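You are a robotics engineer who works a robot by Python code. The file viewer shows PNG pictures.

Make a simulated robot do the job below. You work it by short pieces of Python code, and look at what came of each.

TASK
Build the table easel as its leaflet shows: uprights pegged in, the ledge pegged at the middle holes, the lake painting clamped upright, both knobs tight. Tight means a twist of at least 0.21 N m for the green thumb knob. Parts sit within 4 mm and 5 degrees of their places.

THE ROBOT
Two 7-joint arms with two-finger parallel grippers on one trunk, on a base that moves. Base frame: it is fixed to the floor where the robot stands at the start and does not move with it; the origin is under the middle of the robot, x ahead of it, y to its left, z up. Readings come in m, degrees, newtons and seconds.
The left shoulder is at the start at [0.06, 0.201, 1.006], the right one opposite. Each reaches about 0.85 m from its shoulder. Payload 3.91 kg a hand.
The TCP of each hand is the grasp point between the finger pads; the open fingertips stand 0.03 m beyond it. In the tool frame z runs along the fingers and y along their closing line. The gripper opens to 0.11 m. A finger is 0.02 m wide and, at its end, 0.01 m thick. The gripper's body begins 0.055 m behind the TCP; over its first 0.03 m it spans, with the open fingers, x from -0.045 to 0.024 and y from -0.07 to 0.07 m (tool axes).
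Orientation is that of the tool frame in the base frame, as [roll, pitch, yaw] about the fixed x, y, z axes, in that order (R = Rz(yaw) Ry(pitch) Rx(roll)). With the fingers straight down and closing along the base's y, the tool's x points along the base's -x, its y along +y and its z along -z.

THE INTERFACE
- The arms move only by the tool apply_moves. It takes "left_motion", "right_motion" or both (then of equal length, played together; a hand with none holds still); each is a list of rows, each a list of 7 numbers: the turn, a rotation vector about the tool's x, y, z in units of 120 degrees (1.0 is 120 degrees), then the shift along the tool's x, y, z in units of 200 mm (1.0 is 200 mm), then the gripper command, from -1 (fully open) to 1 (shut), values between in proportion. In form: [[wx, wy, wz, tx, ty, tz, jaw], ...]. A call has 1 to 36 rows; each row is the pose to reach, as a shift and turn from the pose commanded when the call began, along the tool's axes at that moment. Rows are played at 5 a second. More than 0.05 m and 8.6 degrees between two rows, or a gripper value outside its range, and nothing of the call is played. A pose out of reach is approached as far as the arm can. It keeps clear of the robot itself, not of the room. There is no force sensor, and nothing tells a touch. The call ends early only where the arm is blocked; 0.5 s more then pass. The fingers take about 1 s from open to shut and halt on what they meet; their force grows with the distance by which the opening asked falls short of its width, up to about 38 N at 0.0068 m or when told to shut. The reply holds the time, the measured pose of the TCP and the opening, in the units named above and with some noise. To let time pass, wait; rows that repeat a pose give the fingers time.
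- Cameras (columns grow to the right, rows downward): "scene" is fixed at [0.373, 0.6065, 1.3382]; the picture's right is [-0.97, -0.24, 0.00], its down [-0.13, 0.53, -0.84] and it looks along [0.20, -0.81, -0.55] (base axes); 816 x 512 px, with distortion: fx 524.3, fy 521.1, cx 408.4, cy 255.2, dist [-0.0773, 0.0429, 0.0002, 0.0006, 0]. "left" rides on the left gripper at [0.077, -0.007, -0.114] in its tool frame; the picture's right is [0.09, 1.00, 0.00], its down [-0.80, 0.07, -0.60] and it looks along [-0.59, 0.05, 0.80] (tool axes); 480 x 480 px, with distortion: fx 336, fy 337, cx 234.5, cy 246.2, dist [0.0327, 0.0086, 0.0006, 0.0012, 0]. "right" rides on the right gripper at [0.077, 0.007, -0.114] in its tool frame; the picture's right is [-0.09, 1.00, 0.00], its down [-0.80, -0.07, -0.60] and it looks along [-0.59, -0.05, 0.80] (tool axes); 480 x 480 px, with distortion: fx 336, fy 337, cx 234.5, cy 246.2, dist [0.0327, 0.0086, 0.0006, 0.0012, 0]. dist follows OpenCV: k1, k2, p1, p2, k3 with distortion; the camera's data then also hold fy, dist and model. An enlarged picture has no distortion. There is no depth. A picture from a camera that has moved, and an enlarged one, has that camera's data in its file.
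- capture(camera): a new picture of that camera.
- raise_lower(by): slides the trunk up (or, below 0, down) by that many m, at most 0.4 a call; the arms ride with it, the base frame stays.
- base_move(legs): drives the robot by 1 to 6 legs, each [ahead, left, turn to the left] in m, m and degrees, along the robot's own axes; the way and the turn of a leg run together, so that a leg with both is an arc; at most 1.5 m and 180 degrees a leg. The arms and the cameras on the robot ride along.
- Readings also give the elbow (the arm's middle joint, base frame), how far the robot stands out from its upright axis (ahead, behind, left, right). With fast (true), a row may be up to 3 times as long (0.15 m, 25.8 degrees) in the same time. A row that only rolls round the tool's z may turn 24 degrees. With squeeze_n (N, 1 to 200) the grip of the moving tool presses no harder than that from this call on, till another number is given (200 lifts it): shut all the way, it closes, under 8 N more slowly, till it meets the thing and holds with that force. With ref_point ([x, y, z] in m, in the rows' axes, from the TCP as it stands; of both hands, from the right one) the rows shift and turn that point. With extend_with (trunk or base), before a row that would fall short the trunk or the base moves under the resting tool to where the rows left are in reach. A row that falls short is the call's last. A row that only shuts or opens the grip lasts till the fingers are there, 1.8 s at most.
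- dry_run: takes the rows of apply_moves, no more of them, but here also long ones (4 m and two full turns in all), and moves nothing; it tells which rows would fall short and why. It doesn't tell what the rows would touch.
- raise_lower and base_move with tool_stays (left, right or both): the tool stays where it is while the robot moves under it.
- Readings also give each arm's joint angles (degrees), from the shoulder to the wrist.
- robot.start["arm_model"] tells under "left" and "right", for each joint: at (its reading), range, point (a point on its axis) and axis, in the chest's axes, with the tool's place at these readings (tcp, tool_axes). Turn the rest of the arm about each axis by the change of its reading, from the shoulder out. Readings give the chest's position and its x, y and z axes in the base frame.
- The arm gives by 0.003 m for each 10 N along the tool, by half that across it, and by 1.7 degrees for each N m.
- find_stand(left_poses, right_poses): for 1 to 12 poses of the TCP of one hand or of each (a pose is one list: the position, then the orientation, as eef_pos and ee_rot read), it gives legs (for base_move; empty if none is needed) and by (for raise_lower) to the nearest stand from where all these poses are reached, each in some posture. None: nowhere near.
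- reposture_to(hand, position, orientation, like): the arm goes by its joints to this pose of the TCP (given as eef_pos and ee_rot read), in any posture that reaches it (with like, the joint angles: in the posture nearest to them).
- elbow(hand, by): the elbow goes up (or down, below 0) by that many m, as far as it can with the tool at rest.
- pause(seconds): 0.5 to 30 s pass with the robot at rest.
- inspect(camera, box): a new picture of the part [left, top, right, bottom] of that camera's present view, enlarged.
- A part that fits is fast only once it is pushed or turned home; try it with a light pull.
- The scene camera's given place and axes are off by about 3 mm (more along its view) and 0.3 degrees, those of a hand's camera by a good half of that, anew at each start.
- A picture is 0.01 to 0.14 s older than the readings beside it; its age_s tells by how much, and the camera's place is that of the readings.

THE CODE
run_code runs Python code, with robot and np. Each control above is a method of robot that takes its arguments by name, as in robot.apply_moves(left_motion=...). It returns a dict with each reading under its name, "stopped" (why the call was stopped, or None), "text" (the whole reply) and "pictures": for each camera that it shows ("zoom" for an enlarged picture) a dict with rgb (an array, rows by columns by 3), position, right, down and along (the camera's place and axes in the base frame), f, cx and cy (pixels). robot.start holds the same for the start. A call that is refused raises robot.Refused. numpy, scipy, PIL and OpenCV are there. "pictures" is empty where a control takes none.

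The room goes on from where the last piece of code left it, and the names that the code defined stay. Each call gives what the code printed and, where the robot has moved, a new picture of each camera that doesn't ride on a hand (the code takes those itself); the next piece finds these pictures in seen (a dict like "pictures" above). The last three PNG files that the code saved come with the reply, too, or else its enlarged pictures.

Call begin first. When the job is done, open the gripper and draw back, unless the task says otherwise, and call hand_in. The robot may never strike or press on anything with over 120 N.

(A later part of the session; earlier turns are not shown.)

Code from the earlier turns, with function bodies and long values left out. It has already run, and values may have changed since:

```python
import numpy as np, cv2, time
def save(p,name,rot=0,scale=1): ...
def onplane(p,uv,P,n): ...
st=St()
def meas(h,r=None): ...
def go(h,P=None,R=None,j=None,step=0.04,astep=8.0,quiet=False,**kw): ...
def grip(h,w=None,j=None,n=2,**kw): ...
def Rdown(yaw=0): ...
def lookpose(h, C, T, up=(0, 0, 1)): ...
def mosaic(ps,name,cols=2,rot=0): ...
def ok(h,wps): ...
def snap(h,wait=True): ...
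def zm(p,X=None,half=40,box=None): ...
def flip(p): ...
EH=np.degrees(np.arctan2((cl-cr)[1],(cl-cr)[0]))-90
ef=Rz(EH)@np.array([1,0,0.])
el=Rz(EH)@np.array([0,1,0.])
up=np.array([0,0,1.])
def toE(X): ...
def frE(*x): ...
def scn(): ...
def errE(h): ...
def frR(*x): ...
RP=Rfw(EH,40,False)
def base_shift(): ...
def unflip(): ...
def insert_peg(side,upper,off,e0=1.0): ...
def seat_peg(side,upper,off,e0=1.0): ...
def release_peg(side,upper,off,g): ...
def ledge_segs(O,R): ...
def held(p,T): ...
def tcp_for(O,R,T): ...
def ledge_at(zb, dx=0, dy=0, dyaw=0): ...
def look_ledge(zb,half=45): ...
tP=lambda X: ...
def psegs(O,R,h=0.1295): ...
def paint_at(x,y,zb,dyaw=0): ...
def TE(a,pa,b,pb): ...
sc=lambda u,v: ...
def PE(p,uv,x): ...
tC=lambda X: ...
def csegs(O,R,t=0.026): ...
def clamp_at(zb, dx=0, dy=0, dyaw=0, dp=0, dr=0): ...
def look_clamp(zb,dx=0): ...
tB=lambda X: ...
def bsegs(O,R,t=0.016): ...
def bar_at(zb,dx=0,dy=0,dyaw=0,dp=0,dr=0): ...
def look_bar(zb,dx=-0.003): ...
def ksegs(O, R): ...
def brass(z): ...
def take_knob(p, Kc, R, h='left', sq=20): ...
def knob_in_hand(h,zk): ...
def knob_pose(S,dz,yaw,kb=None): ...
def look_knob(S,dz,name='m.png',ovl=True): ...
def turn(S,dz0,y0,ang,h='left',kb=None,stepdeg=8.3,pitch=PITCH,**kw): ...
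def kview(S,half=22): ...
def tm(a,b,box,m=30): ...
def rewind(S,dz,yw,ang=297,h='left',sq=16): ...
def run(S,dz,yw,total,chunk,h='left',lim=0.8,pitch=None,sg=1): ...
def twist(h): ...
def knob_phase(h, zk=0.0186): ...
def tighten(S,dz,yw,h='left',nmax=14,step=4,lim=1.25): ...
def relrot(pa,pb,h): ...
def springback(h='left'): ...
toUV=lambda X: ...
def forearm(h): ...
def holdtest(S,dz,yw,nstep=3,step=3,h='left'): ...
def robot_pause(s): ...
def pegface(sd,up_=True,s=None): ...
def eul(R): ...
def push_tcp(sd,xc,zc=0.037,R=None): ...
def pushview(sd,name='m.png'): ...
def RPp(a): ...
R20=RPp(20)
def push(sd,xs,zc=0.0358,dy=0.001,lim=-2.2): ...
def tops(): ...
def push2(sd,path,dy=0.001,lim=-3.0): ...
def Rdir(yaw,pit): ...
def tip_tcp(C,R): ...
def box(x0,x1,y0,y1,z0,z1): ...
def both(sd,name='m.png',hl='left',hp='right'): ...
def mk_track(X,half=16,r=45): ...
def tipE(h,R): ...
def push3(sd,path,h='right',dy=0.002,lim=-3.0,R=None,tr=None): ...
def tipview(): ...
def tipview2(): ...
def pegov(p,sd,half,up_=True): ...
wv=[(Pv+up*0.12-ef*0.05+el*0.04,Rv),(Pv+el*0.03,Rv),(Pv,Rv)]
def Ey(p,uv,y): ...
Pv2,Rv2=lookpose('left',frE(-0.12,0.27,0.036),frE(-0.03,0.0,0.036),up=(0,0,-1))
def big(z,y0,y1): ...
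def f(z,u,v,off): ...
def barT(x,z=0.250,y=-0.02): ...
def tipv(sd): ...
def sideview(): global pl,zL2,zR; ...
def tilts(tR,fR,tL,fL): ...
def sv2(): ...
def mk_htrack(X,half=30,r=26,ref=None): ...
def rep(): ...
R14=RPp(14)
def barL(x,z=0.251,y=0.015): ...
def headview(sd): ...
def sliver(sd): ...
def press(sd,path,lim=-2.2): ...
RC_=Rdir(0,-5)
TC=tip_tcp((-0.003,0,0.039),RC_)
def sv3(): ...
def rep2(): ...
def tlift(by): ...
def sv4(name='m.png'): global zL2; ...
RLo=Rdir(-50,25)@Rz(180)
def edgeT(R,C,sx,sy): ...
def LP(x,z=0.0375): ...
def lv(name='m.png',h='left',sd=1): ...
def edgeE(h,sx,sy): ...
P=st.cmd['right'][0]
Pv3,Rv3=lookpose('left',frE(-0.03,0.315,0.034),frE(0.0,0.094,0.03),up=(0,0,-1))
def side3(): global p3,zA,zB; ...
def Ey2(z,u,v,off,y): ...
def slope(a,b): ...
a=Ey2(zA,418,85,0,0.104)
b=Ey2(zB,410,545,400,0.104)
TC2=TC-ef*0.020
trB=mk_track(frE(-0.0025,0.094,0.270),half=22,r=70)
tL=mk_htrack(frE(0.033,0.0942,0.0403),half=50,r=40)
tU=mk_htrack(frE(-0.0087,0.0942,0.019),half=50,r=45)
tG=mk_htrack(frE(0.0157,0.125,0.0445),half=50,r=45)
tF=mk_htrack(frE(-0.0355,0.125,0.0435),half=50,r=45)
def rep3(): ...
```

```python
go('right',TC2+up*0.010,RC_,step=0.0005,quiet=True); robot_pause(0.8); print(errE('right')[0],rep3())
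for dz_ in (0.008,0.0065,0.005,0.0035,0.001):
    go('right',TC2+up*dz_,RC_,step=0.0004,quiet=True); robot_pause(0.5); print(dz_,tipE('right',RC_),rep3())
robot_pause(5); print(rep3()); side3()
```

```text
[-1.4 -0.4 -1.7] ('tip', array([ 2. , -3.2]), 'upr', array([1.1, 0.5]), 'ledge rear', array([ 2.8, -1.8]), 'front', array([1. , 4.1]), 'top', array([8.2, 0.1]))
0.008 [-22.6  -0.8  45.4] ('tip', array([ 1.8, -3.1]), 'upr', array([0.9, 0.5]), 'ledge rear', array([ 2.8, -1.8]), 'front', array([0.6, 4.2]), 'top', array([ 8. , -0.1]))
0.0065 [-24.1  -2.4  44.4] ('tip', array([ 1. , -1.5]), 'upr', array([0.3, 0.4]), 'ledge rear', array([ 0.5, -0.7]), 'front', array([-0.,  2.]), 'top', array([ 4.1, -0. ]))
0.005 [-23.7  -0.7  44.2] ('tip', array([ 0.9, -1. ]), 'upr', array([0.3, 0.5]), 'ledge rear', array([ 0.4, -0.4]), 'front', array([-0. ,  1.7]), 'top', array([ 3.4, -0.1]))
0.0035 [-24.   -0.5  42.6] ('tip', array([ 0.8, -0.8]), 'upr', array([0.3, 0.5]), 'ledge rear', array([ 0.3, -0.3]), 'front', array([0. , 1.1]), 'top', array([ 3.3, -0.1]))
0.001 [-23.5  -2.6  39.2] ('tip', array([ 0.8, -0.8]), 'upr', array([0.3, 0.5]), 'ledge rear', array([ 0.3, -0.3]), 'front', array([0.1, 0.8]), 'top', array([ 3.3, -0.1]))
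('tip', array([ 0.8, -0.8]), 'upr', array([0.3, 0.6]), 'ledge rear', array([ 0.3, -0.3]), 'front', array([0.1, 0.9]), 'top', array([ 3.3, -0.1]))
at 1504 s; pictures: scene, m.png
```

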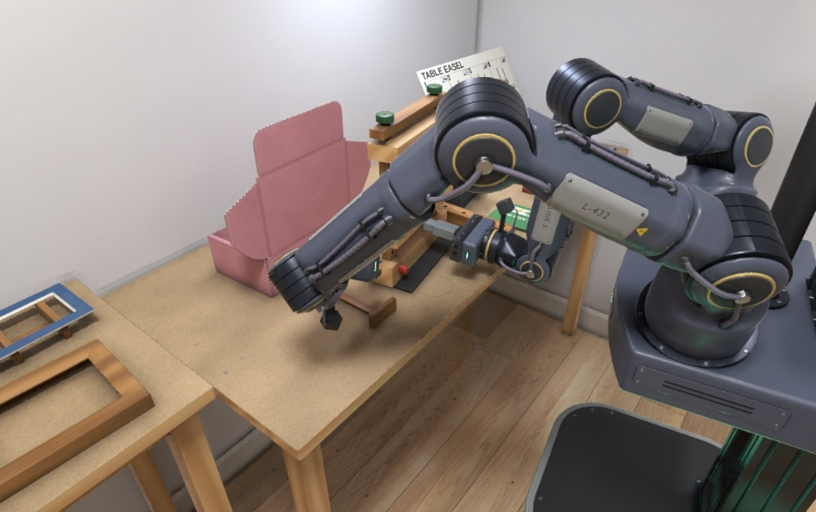

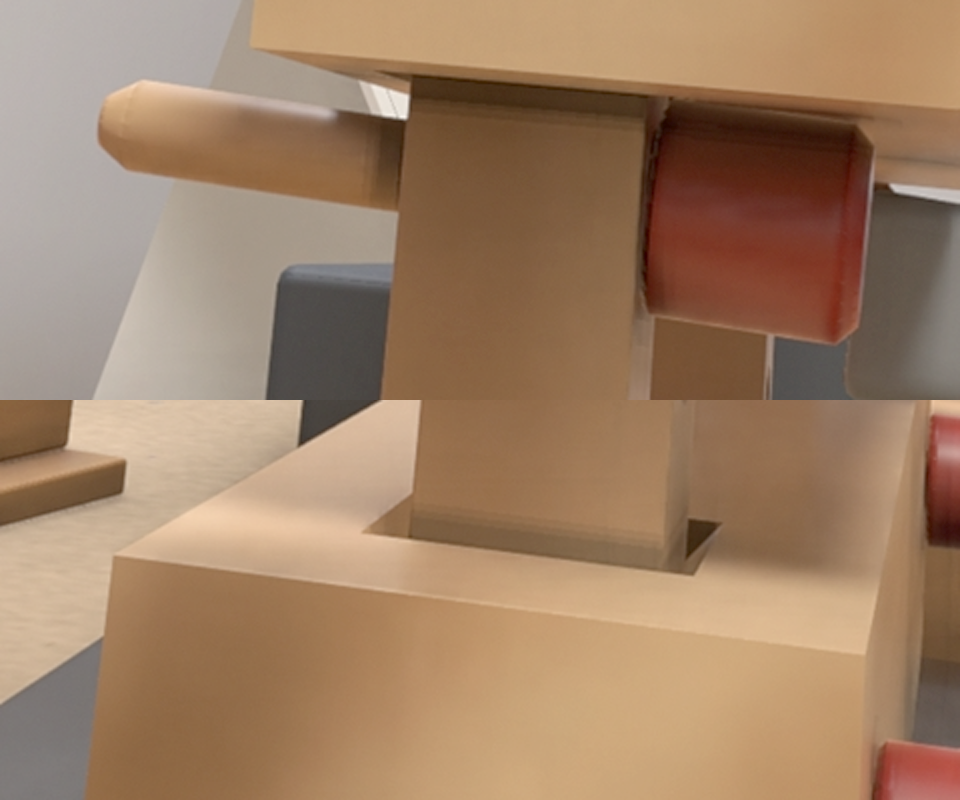

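```python
a=Ey2(zA,136,125,0,0.0942); b=Ey2(zA,846,233,0,0.0942); print('left peg',a.round(1),b.round(1),slope(a,b))
a=Ey2(zB,115,555,400,0.125); b=Ey2(zB,864,654,400,0.125); print('base top edge',slope(a,b))
go('right',TC-ef*0.045,RC_,step=0.01,quiet=True); go('right',TC-ef*0.075+up*0.012,RC_,quiet=True); go('right',push_tcp(-1,-0.11,0.08,R20),R20,quiet=True)
print(rep3()); robot_pause(30); print(rep3())
go('left',Pv2+el*0.05+up*0.005,Rv2,quiet=True); go('left',Pv2,Rv2,quiet=True); sideview()
```

```text
left peg [31.9 94.2 39.3] [-23.9  94.2  36.1] 3.27
base top edge -0.03
('tip', array([ 0.8, -0.9]), 'upr', array([0.2, 0.5]), 'ledge rear', array([ 0.4, -0.3]), 'front', array([0.2, 0.7]), 'top', array([ 3.3, -0.1]))
('tip', array([ 0.8, -0.9]), 'upr', array([0.2, 0.5]), 'ledge rear', array([ 0.4, -0.3]), 'front', array([0.2, 0.7]), 'top', array([ 3.3, -0.1]))
at 1540 s; pictures: scene, m.png
```

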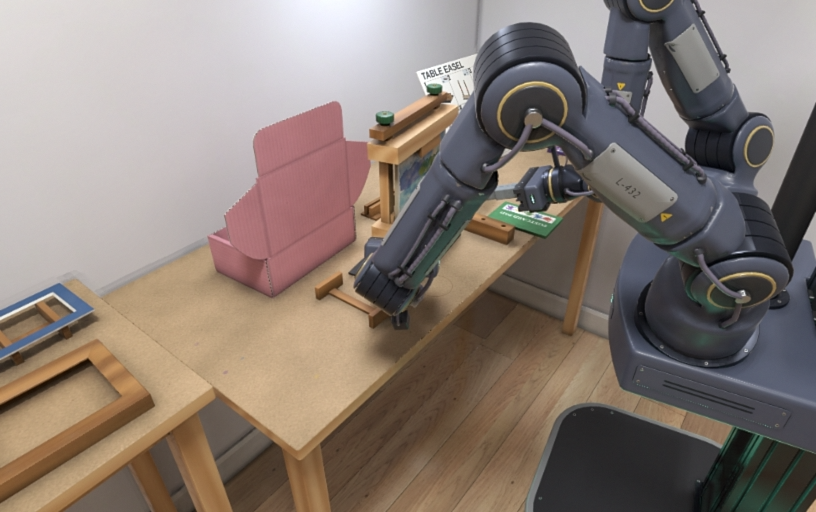

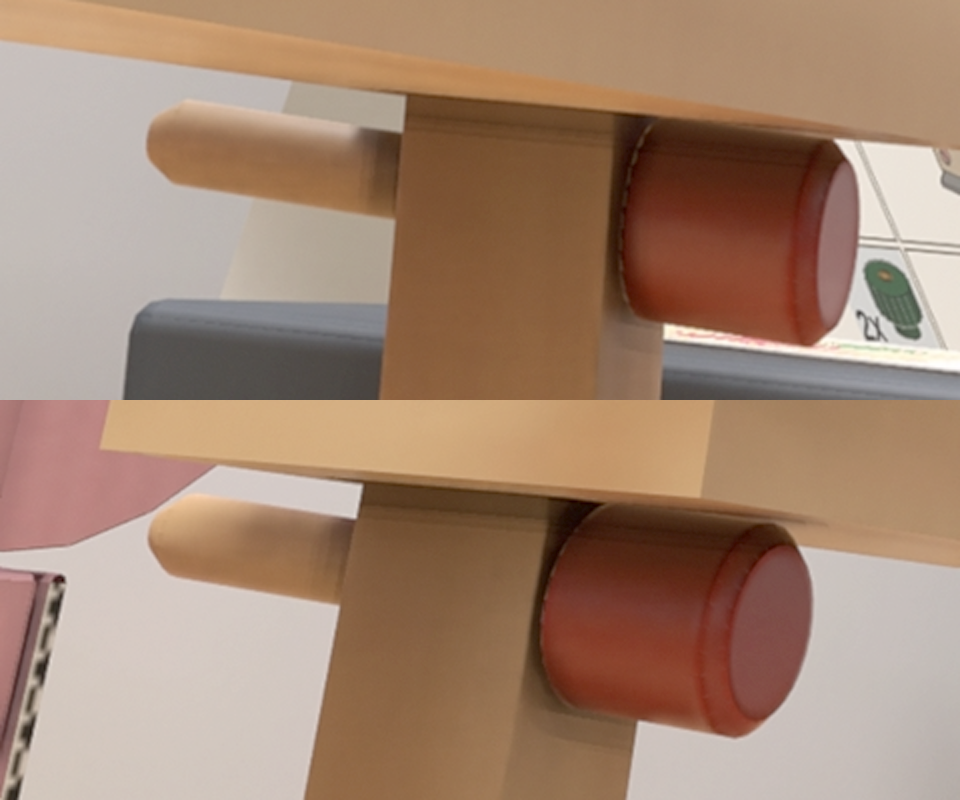

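```python
tilts((180,143),(837,245),(187,535),(771,633))
pl=snap('left'); low=[flip(zm(pl,frE(-0.03,-0.094,-0.018),22)),flip(zm(pl,frE(-0.03,0.094,-0.018),36))]
go('left',Pv2+el*0.03+up*0.01,Rv2,quiet=True); go('left',*wv[0],quiet=True); go('left',frE(-0.22,0.30,0.30),Rdown(EH-78),quiet=True)
go('left',frR(0.29,0.34,1.15),Rdown(EH-20),quiet=True); grip('left',j=-1,n=4,squeeze_n=200,quiet=True)
go('right',push_tcp(-1,-0.11,0.10),RP,quiet=True); go('right',frE(-0.17,-0.11,0.20),RP,quiet=True); grip('right',j=-1,n=4,squeeze_n=200,quiet=True)
print(st.last['left_joint angles'],st.last['right_joint angles'],tops(),base_shift())
s=scn()
mosaic(low+[zm(s,frE(-0.02,0.10,0.225),30)['rgb'][:480,168:648],zm(s,frE(-0.02,0.10,0.085),26)['rgb'][:480,168:648]],'m.png')
```

```text
R [ 30.8 -94.2  38.8] [-26.1 -94.2  35.7] 3.12
L [32.  94.2 38.9] [-25.3  94.2  35.6] 3.3
[-5.1, -12.8, -5.8, 93.5, -21.6, 98.8, -23.4] [-72.1, 13.0, -38.2, 134.6, -92.2, 31.3, -70.9] [array([  0.3,  94.5, 274.2]), array([  0.1, -94.5, 275.8])] [(array([0.1, 0.1]), 0.98), (array([0.1, 0.1]), 0.98)]
at 1554 s; pictures: scene, m.png
```

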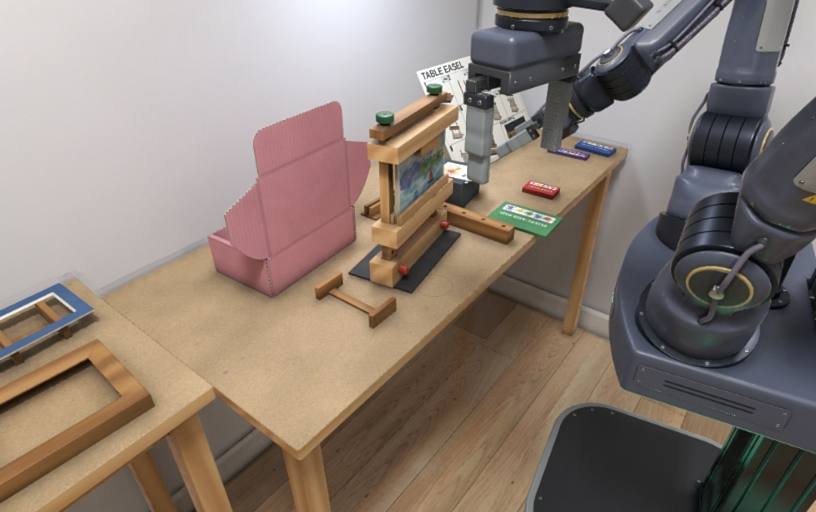

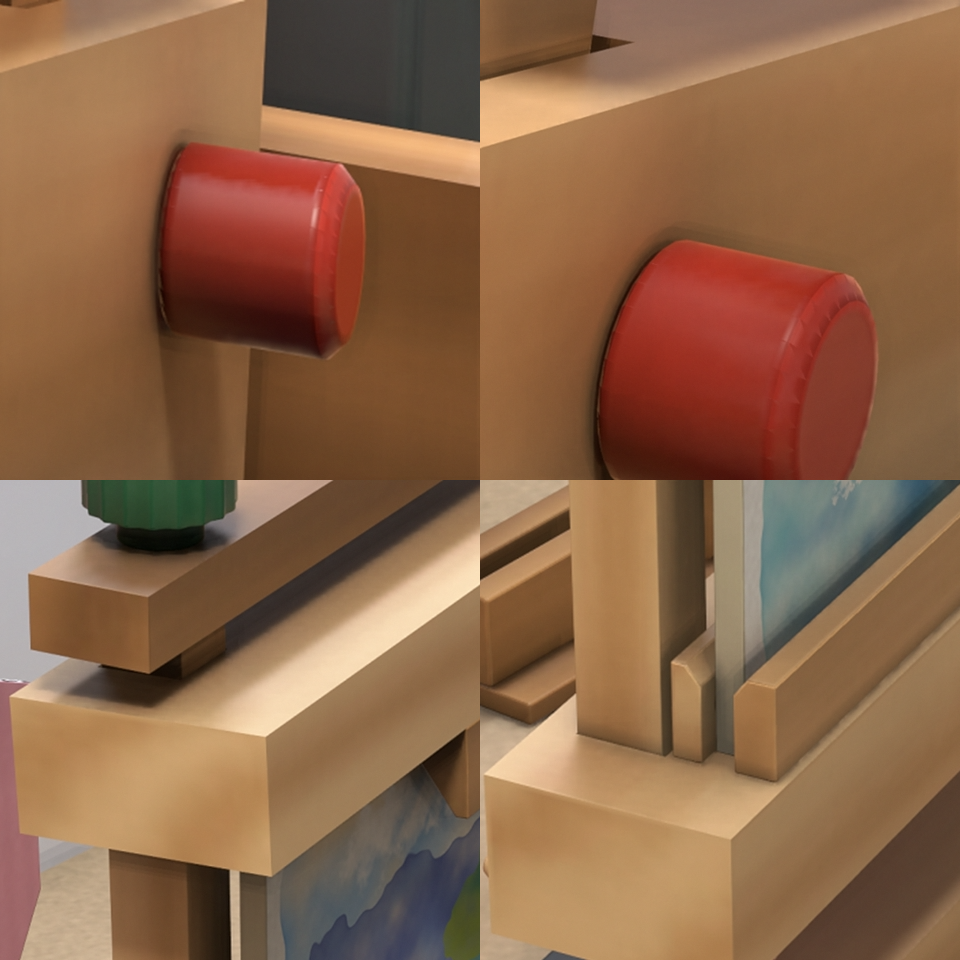

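```python
wp=[(frE(-0.21,-0.16,0.27),Rdown(EH+150)),(frR(0.31,-0.30,1.13),Rdown(EH+90))]
o_=ok('right',wp); print(o_)
if o_[0]:
    for w in wp: go('right',*w,quiet=True)
go('left',frR(0.27,0.36,1.22),Rdown(EH-20),quiet=True)
print(st.last['right_joint angles'],st.last['left_grip_width'],st.last['right_grip_width'],np.round(toE(meas('left')[0]),2),np.round(toE(meas('right')[0]),2))
s=scn(); zf=zm(s,frE(-0.01,0,0.13),115); save(zf,'m.png')
zc_=zm(s,frE(-0.02,-0.08,0.225),26); save(zc_,'m2.png')
print(tops(),base_shift())
```

```text
(True, 'every row is in reach')
[-55.8, -13.8, -40.1, 97.5, -28.2, 98.4, -76.9] 0.1096 0.1095 [-0.3   0.34  0.43] [-0.27 -0.32  0.34]
[array([  0.3,  94.5, 274.2]), array([  0.1, -94.5, 275.9])] [(array([0.1, 0.1]), 0.98), (array([0.1, 0.1]), 0.98)]
at 1560 s; pictures: scene, m.png, m2.png
```

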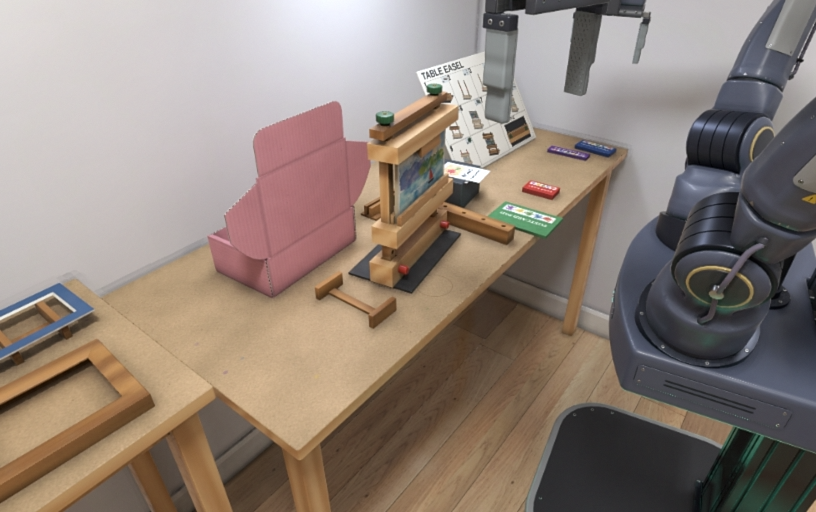

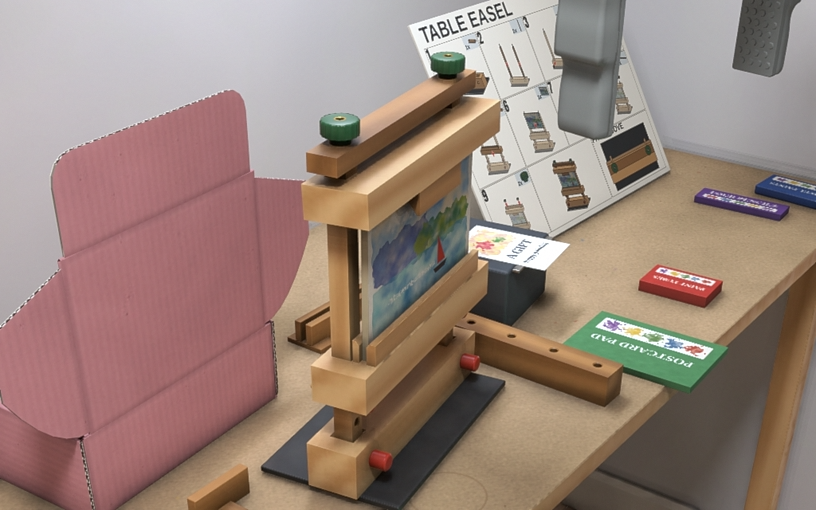

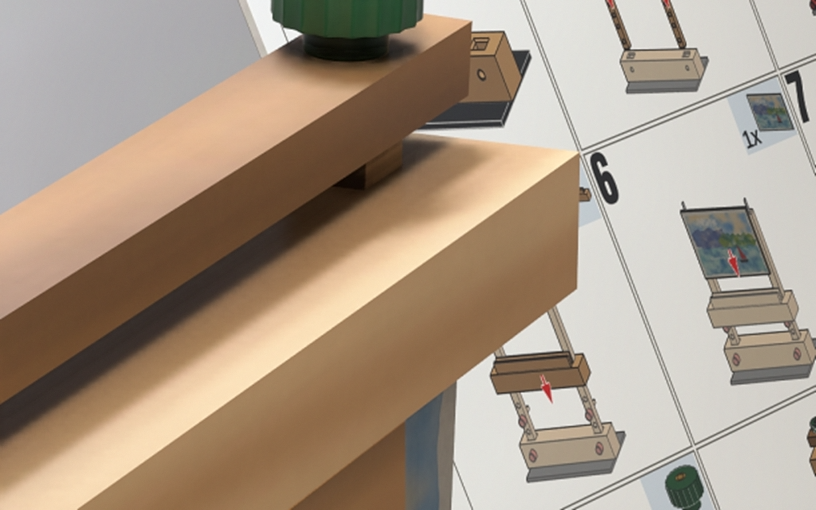

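```python
print('clamp R',Ey(zc_,(579,152),-0.125),Ey(zc_,(577,288),-0.125))
zl_=zm(s,frE(-0.02,0.10,0.225),30); print('clamp L',Ey(zl_,(267+168,737-480),0.125),Ey(zl_,(272+168,876-480),0.125))
print('painting edges',PE(zf,(369,232),-0.0235),PE(zf,(471,156),-0.0235),PE(zf,(367,345),-0.0235))
s0=robot.start['pictures']['scene']['rgb']; save(np.vstack([s0,s['rgb']]),'m.png')
```

```text
clamp R [ -37.9 -125.   236.6] [ -39.  -125.   208.8]
clamp L [-39.2 125.  236.7] [-39.9 125.  208.8]
painting edges [-23.5  95.  192.9] [-23.5 -97.9 191.5] [-23.5 100.8  96.5]
at 1560 s; pictures: m.png
```

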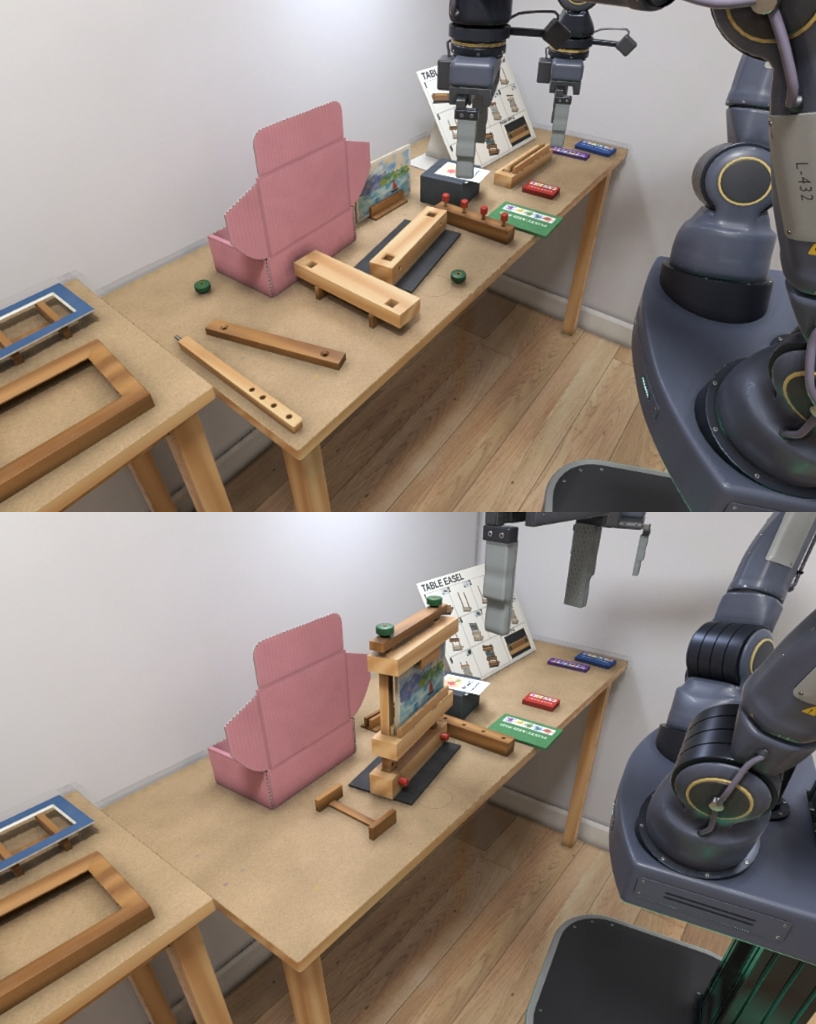

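Request:
hand_in()

```text
Handed in.
```

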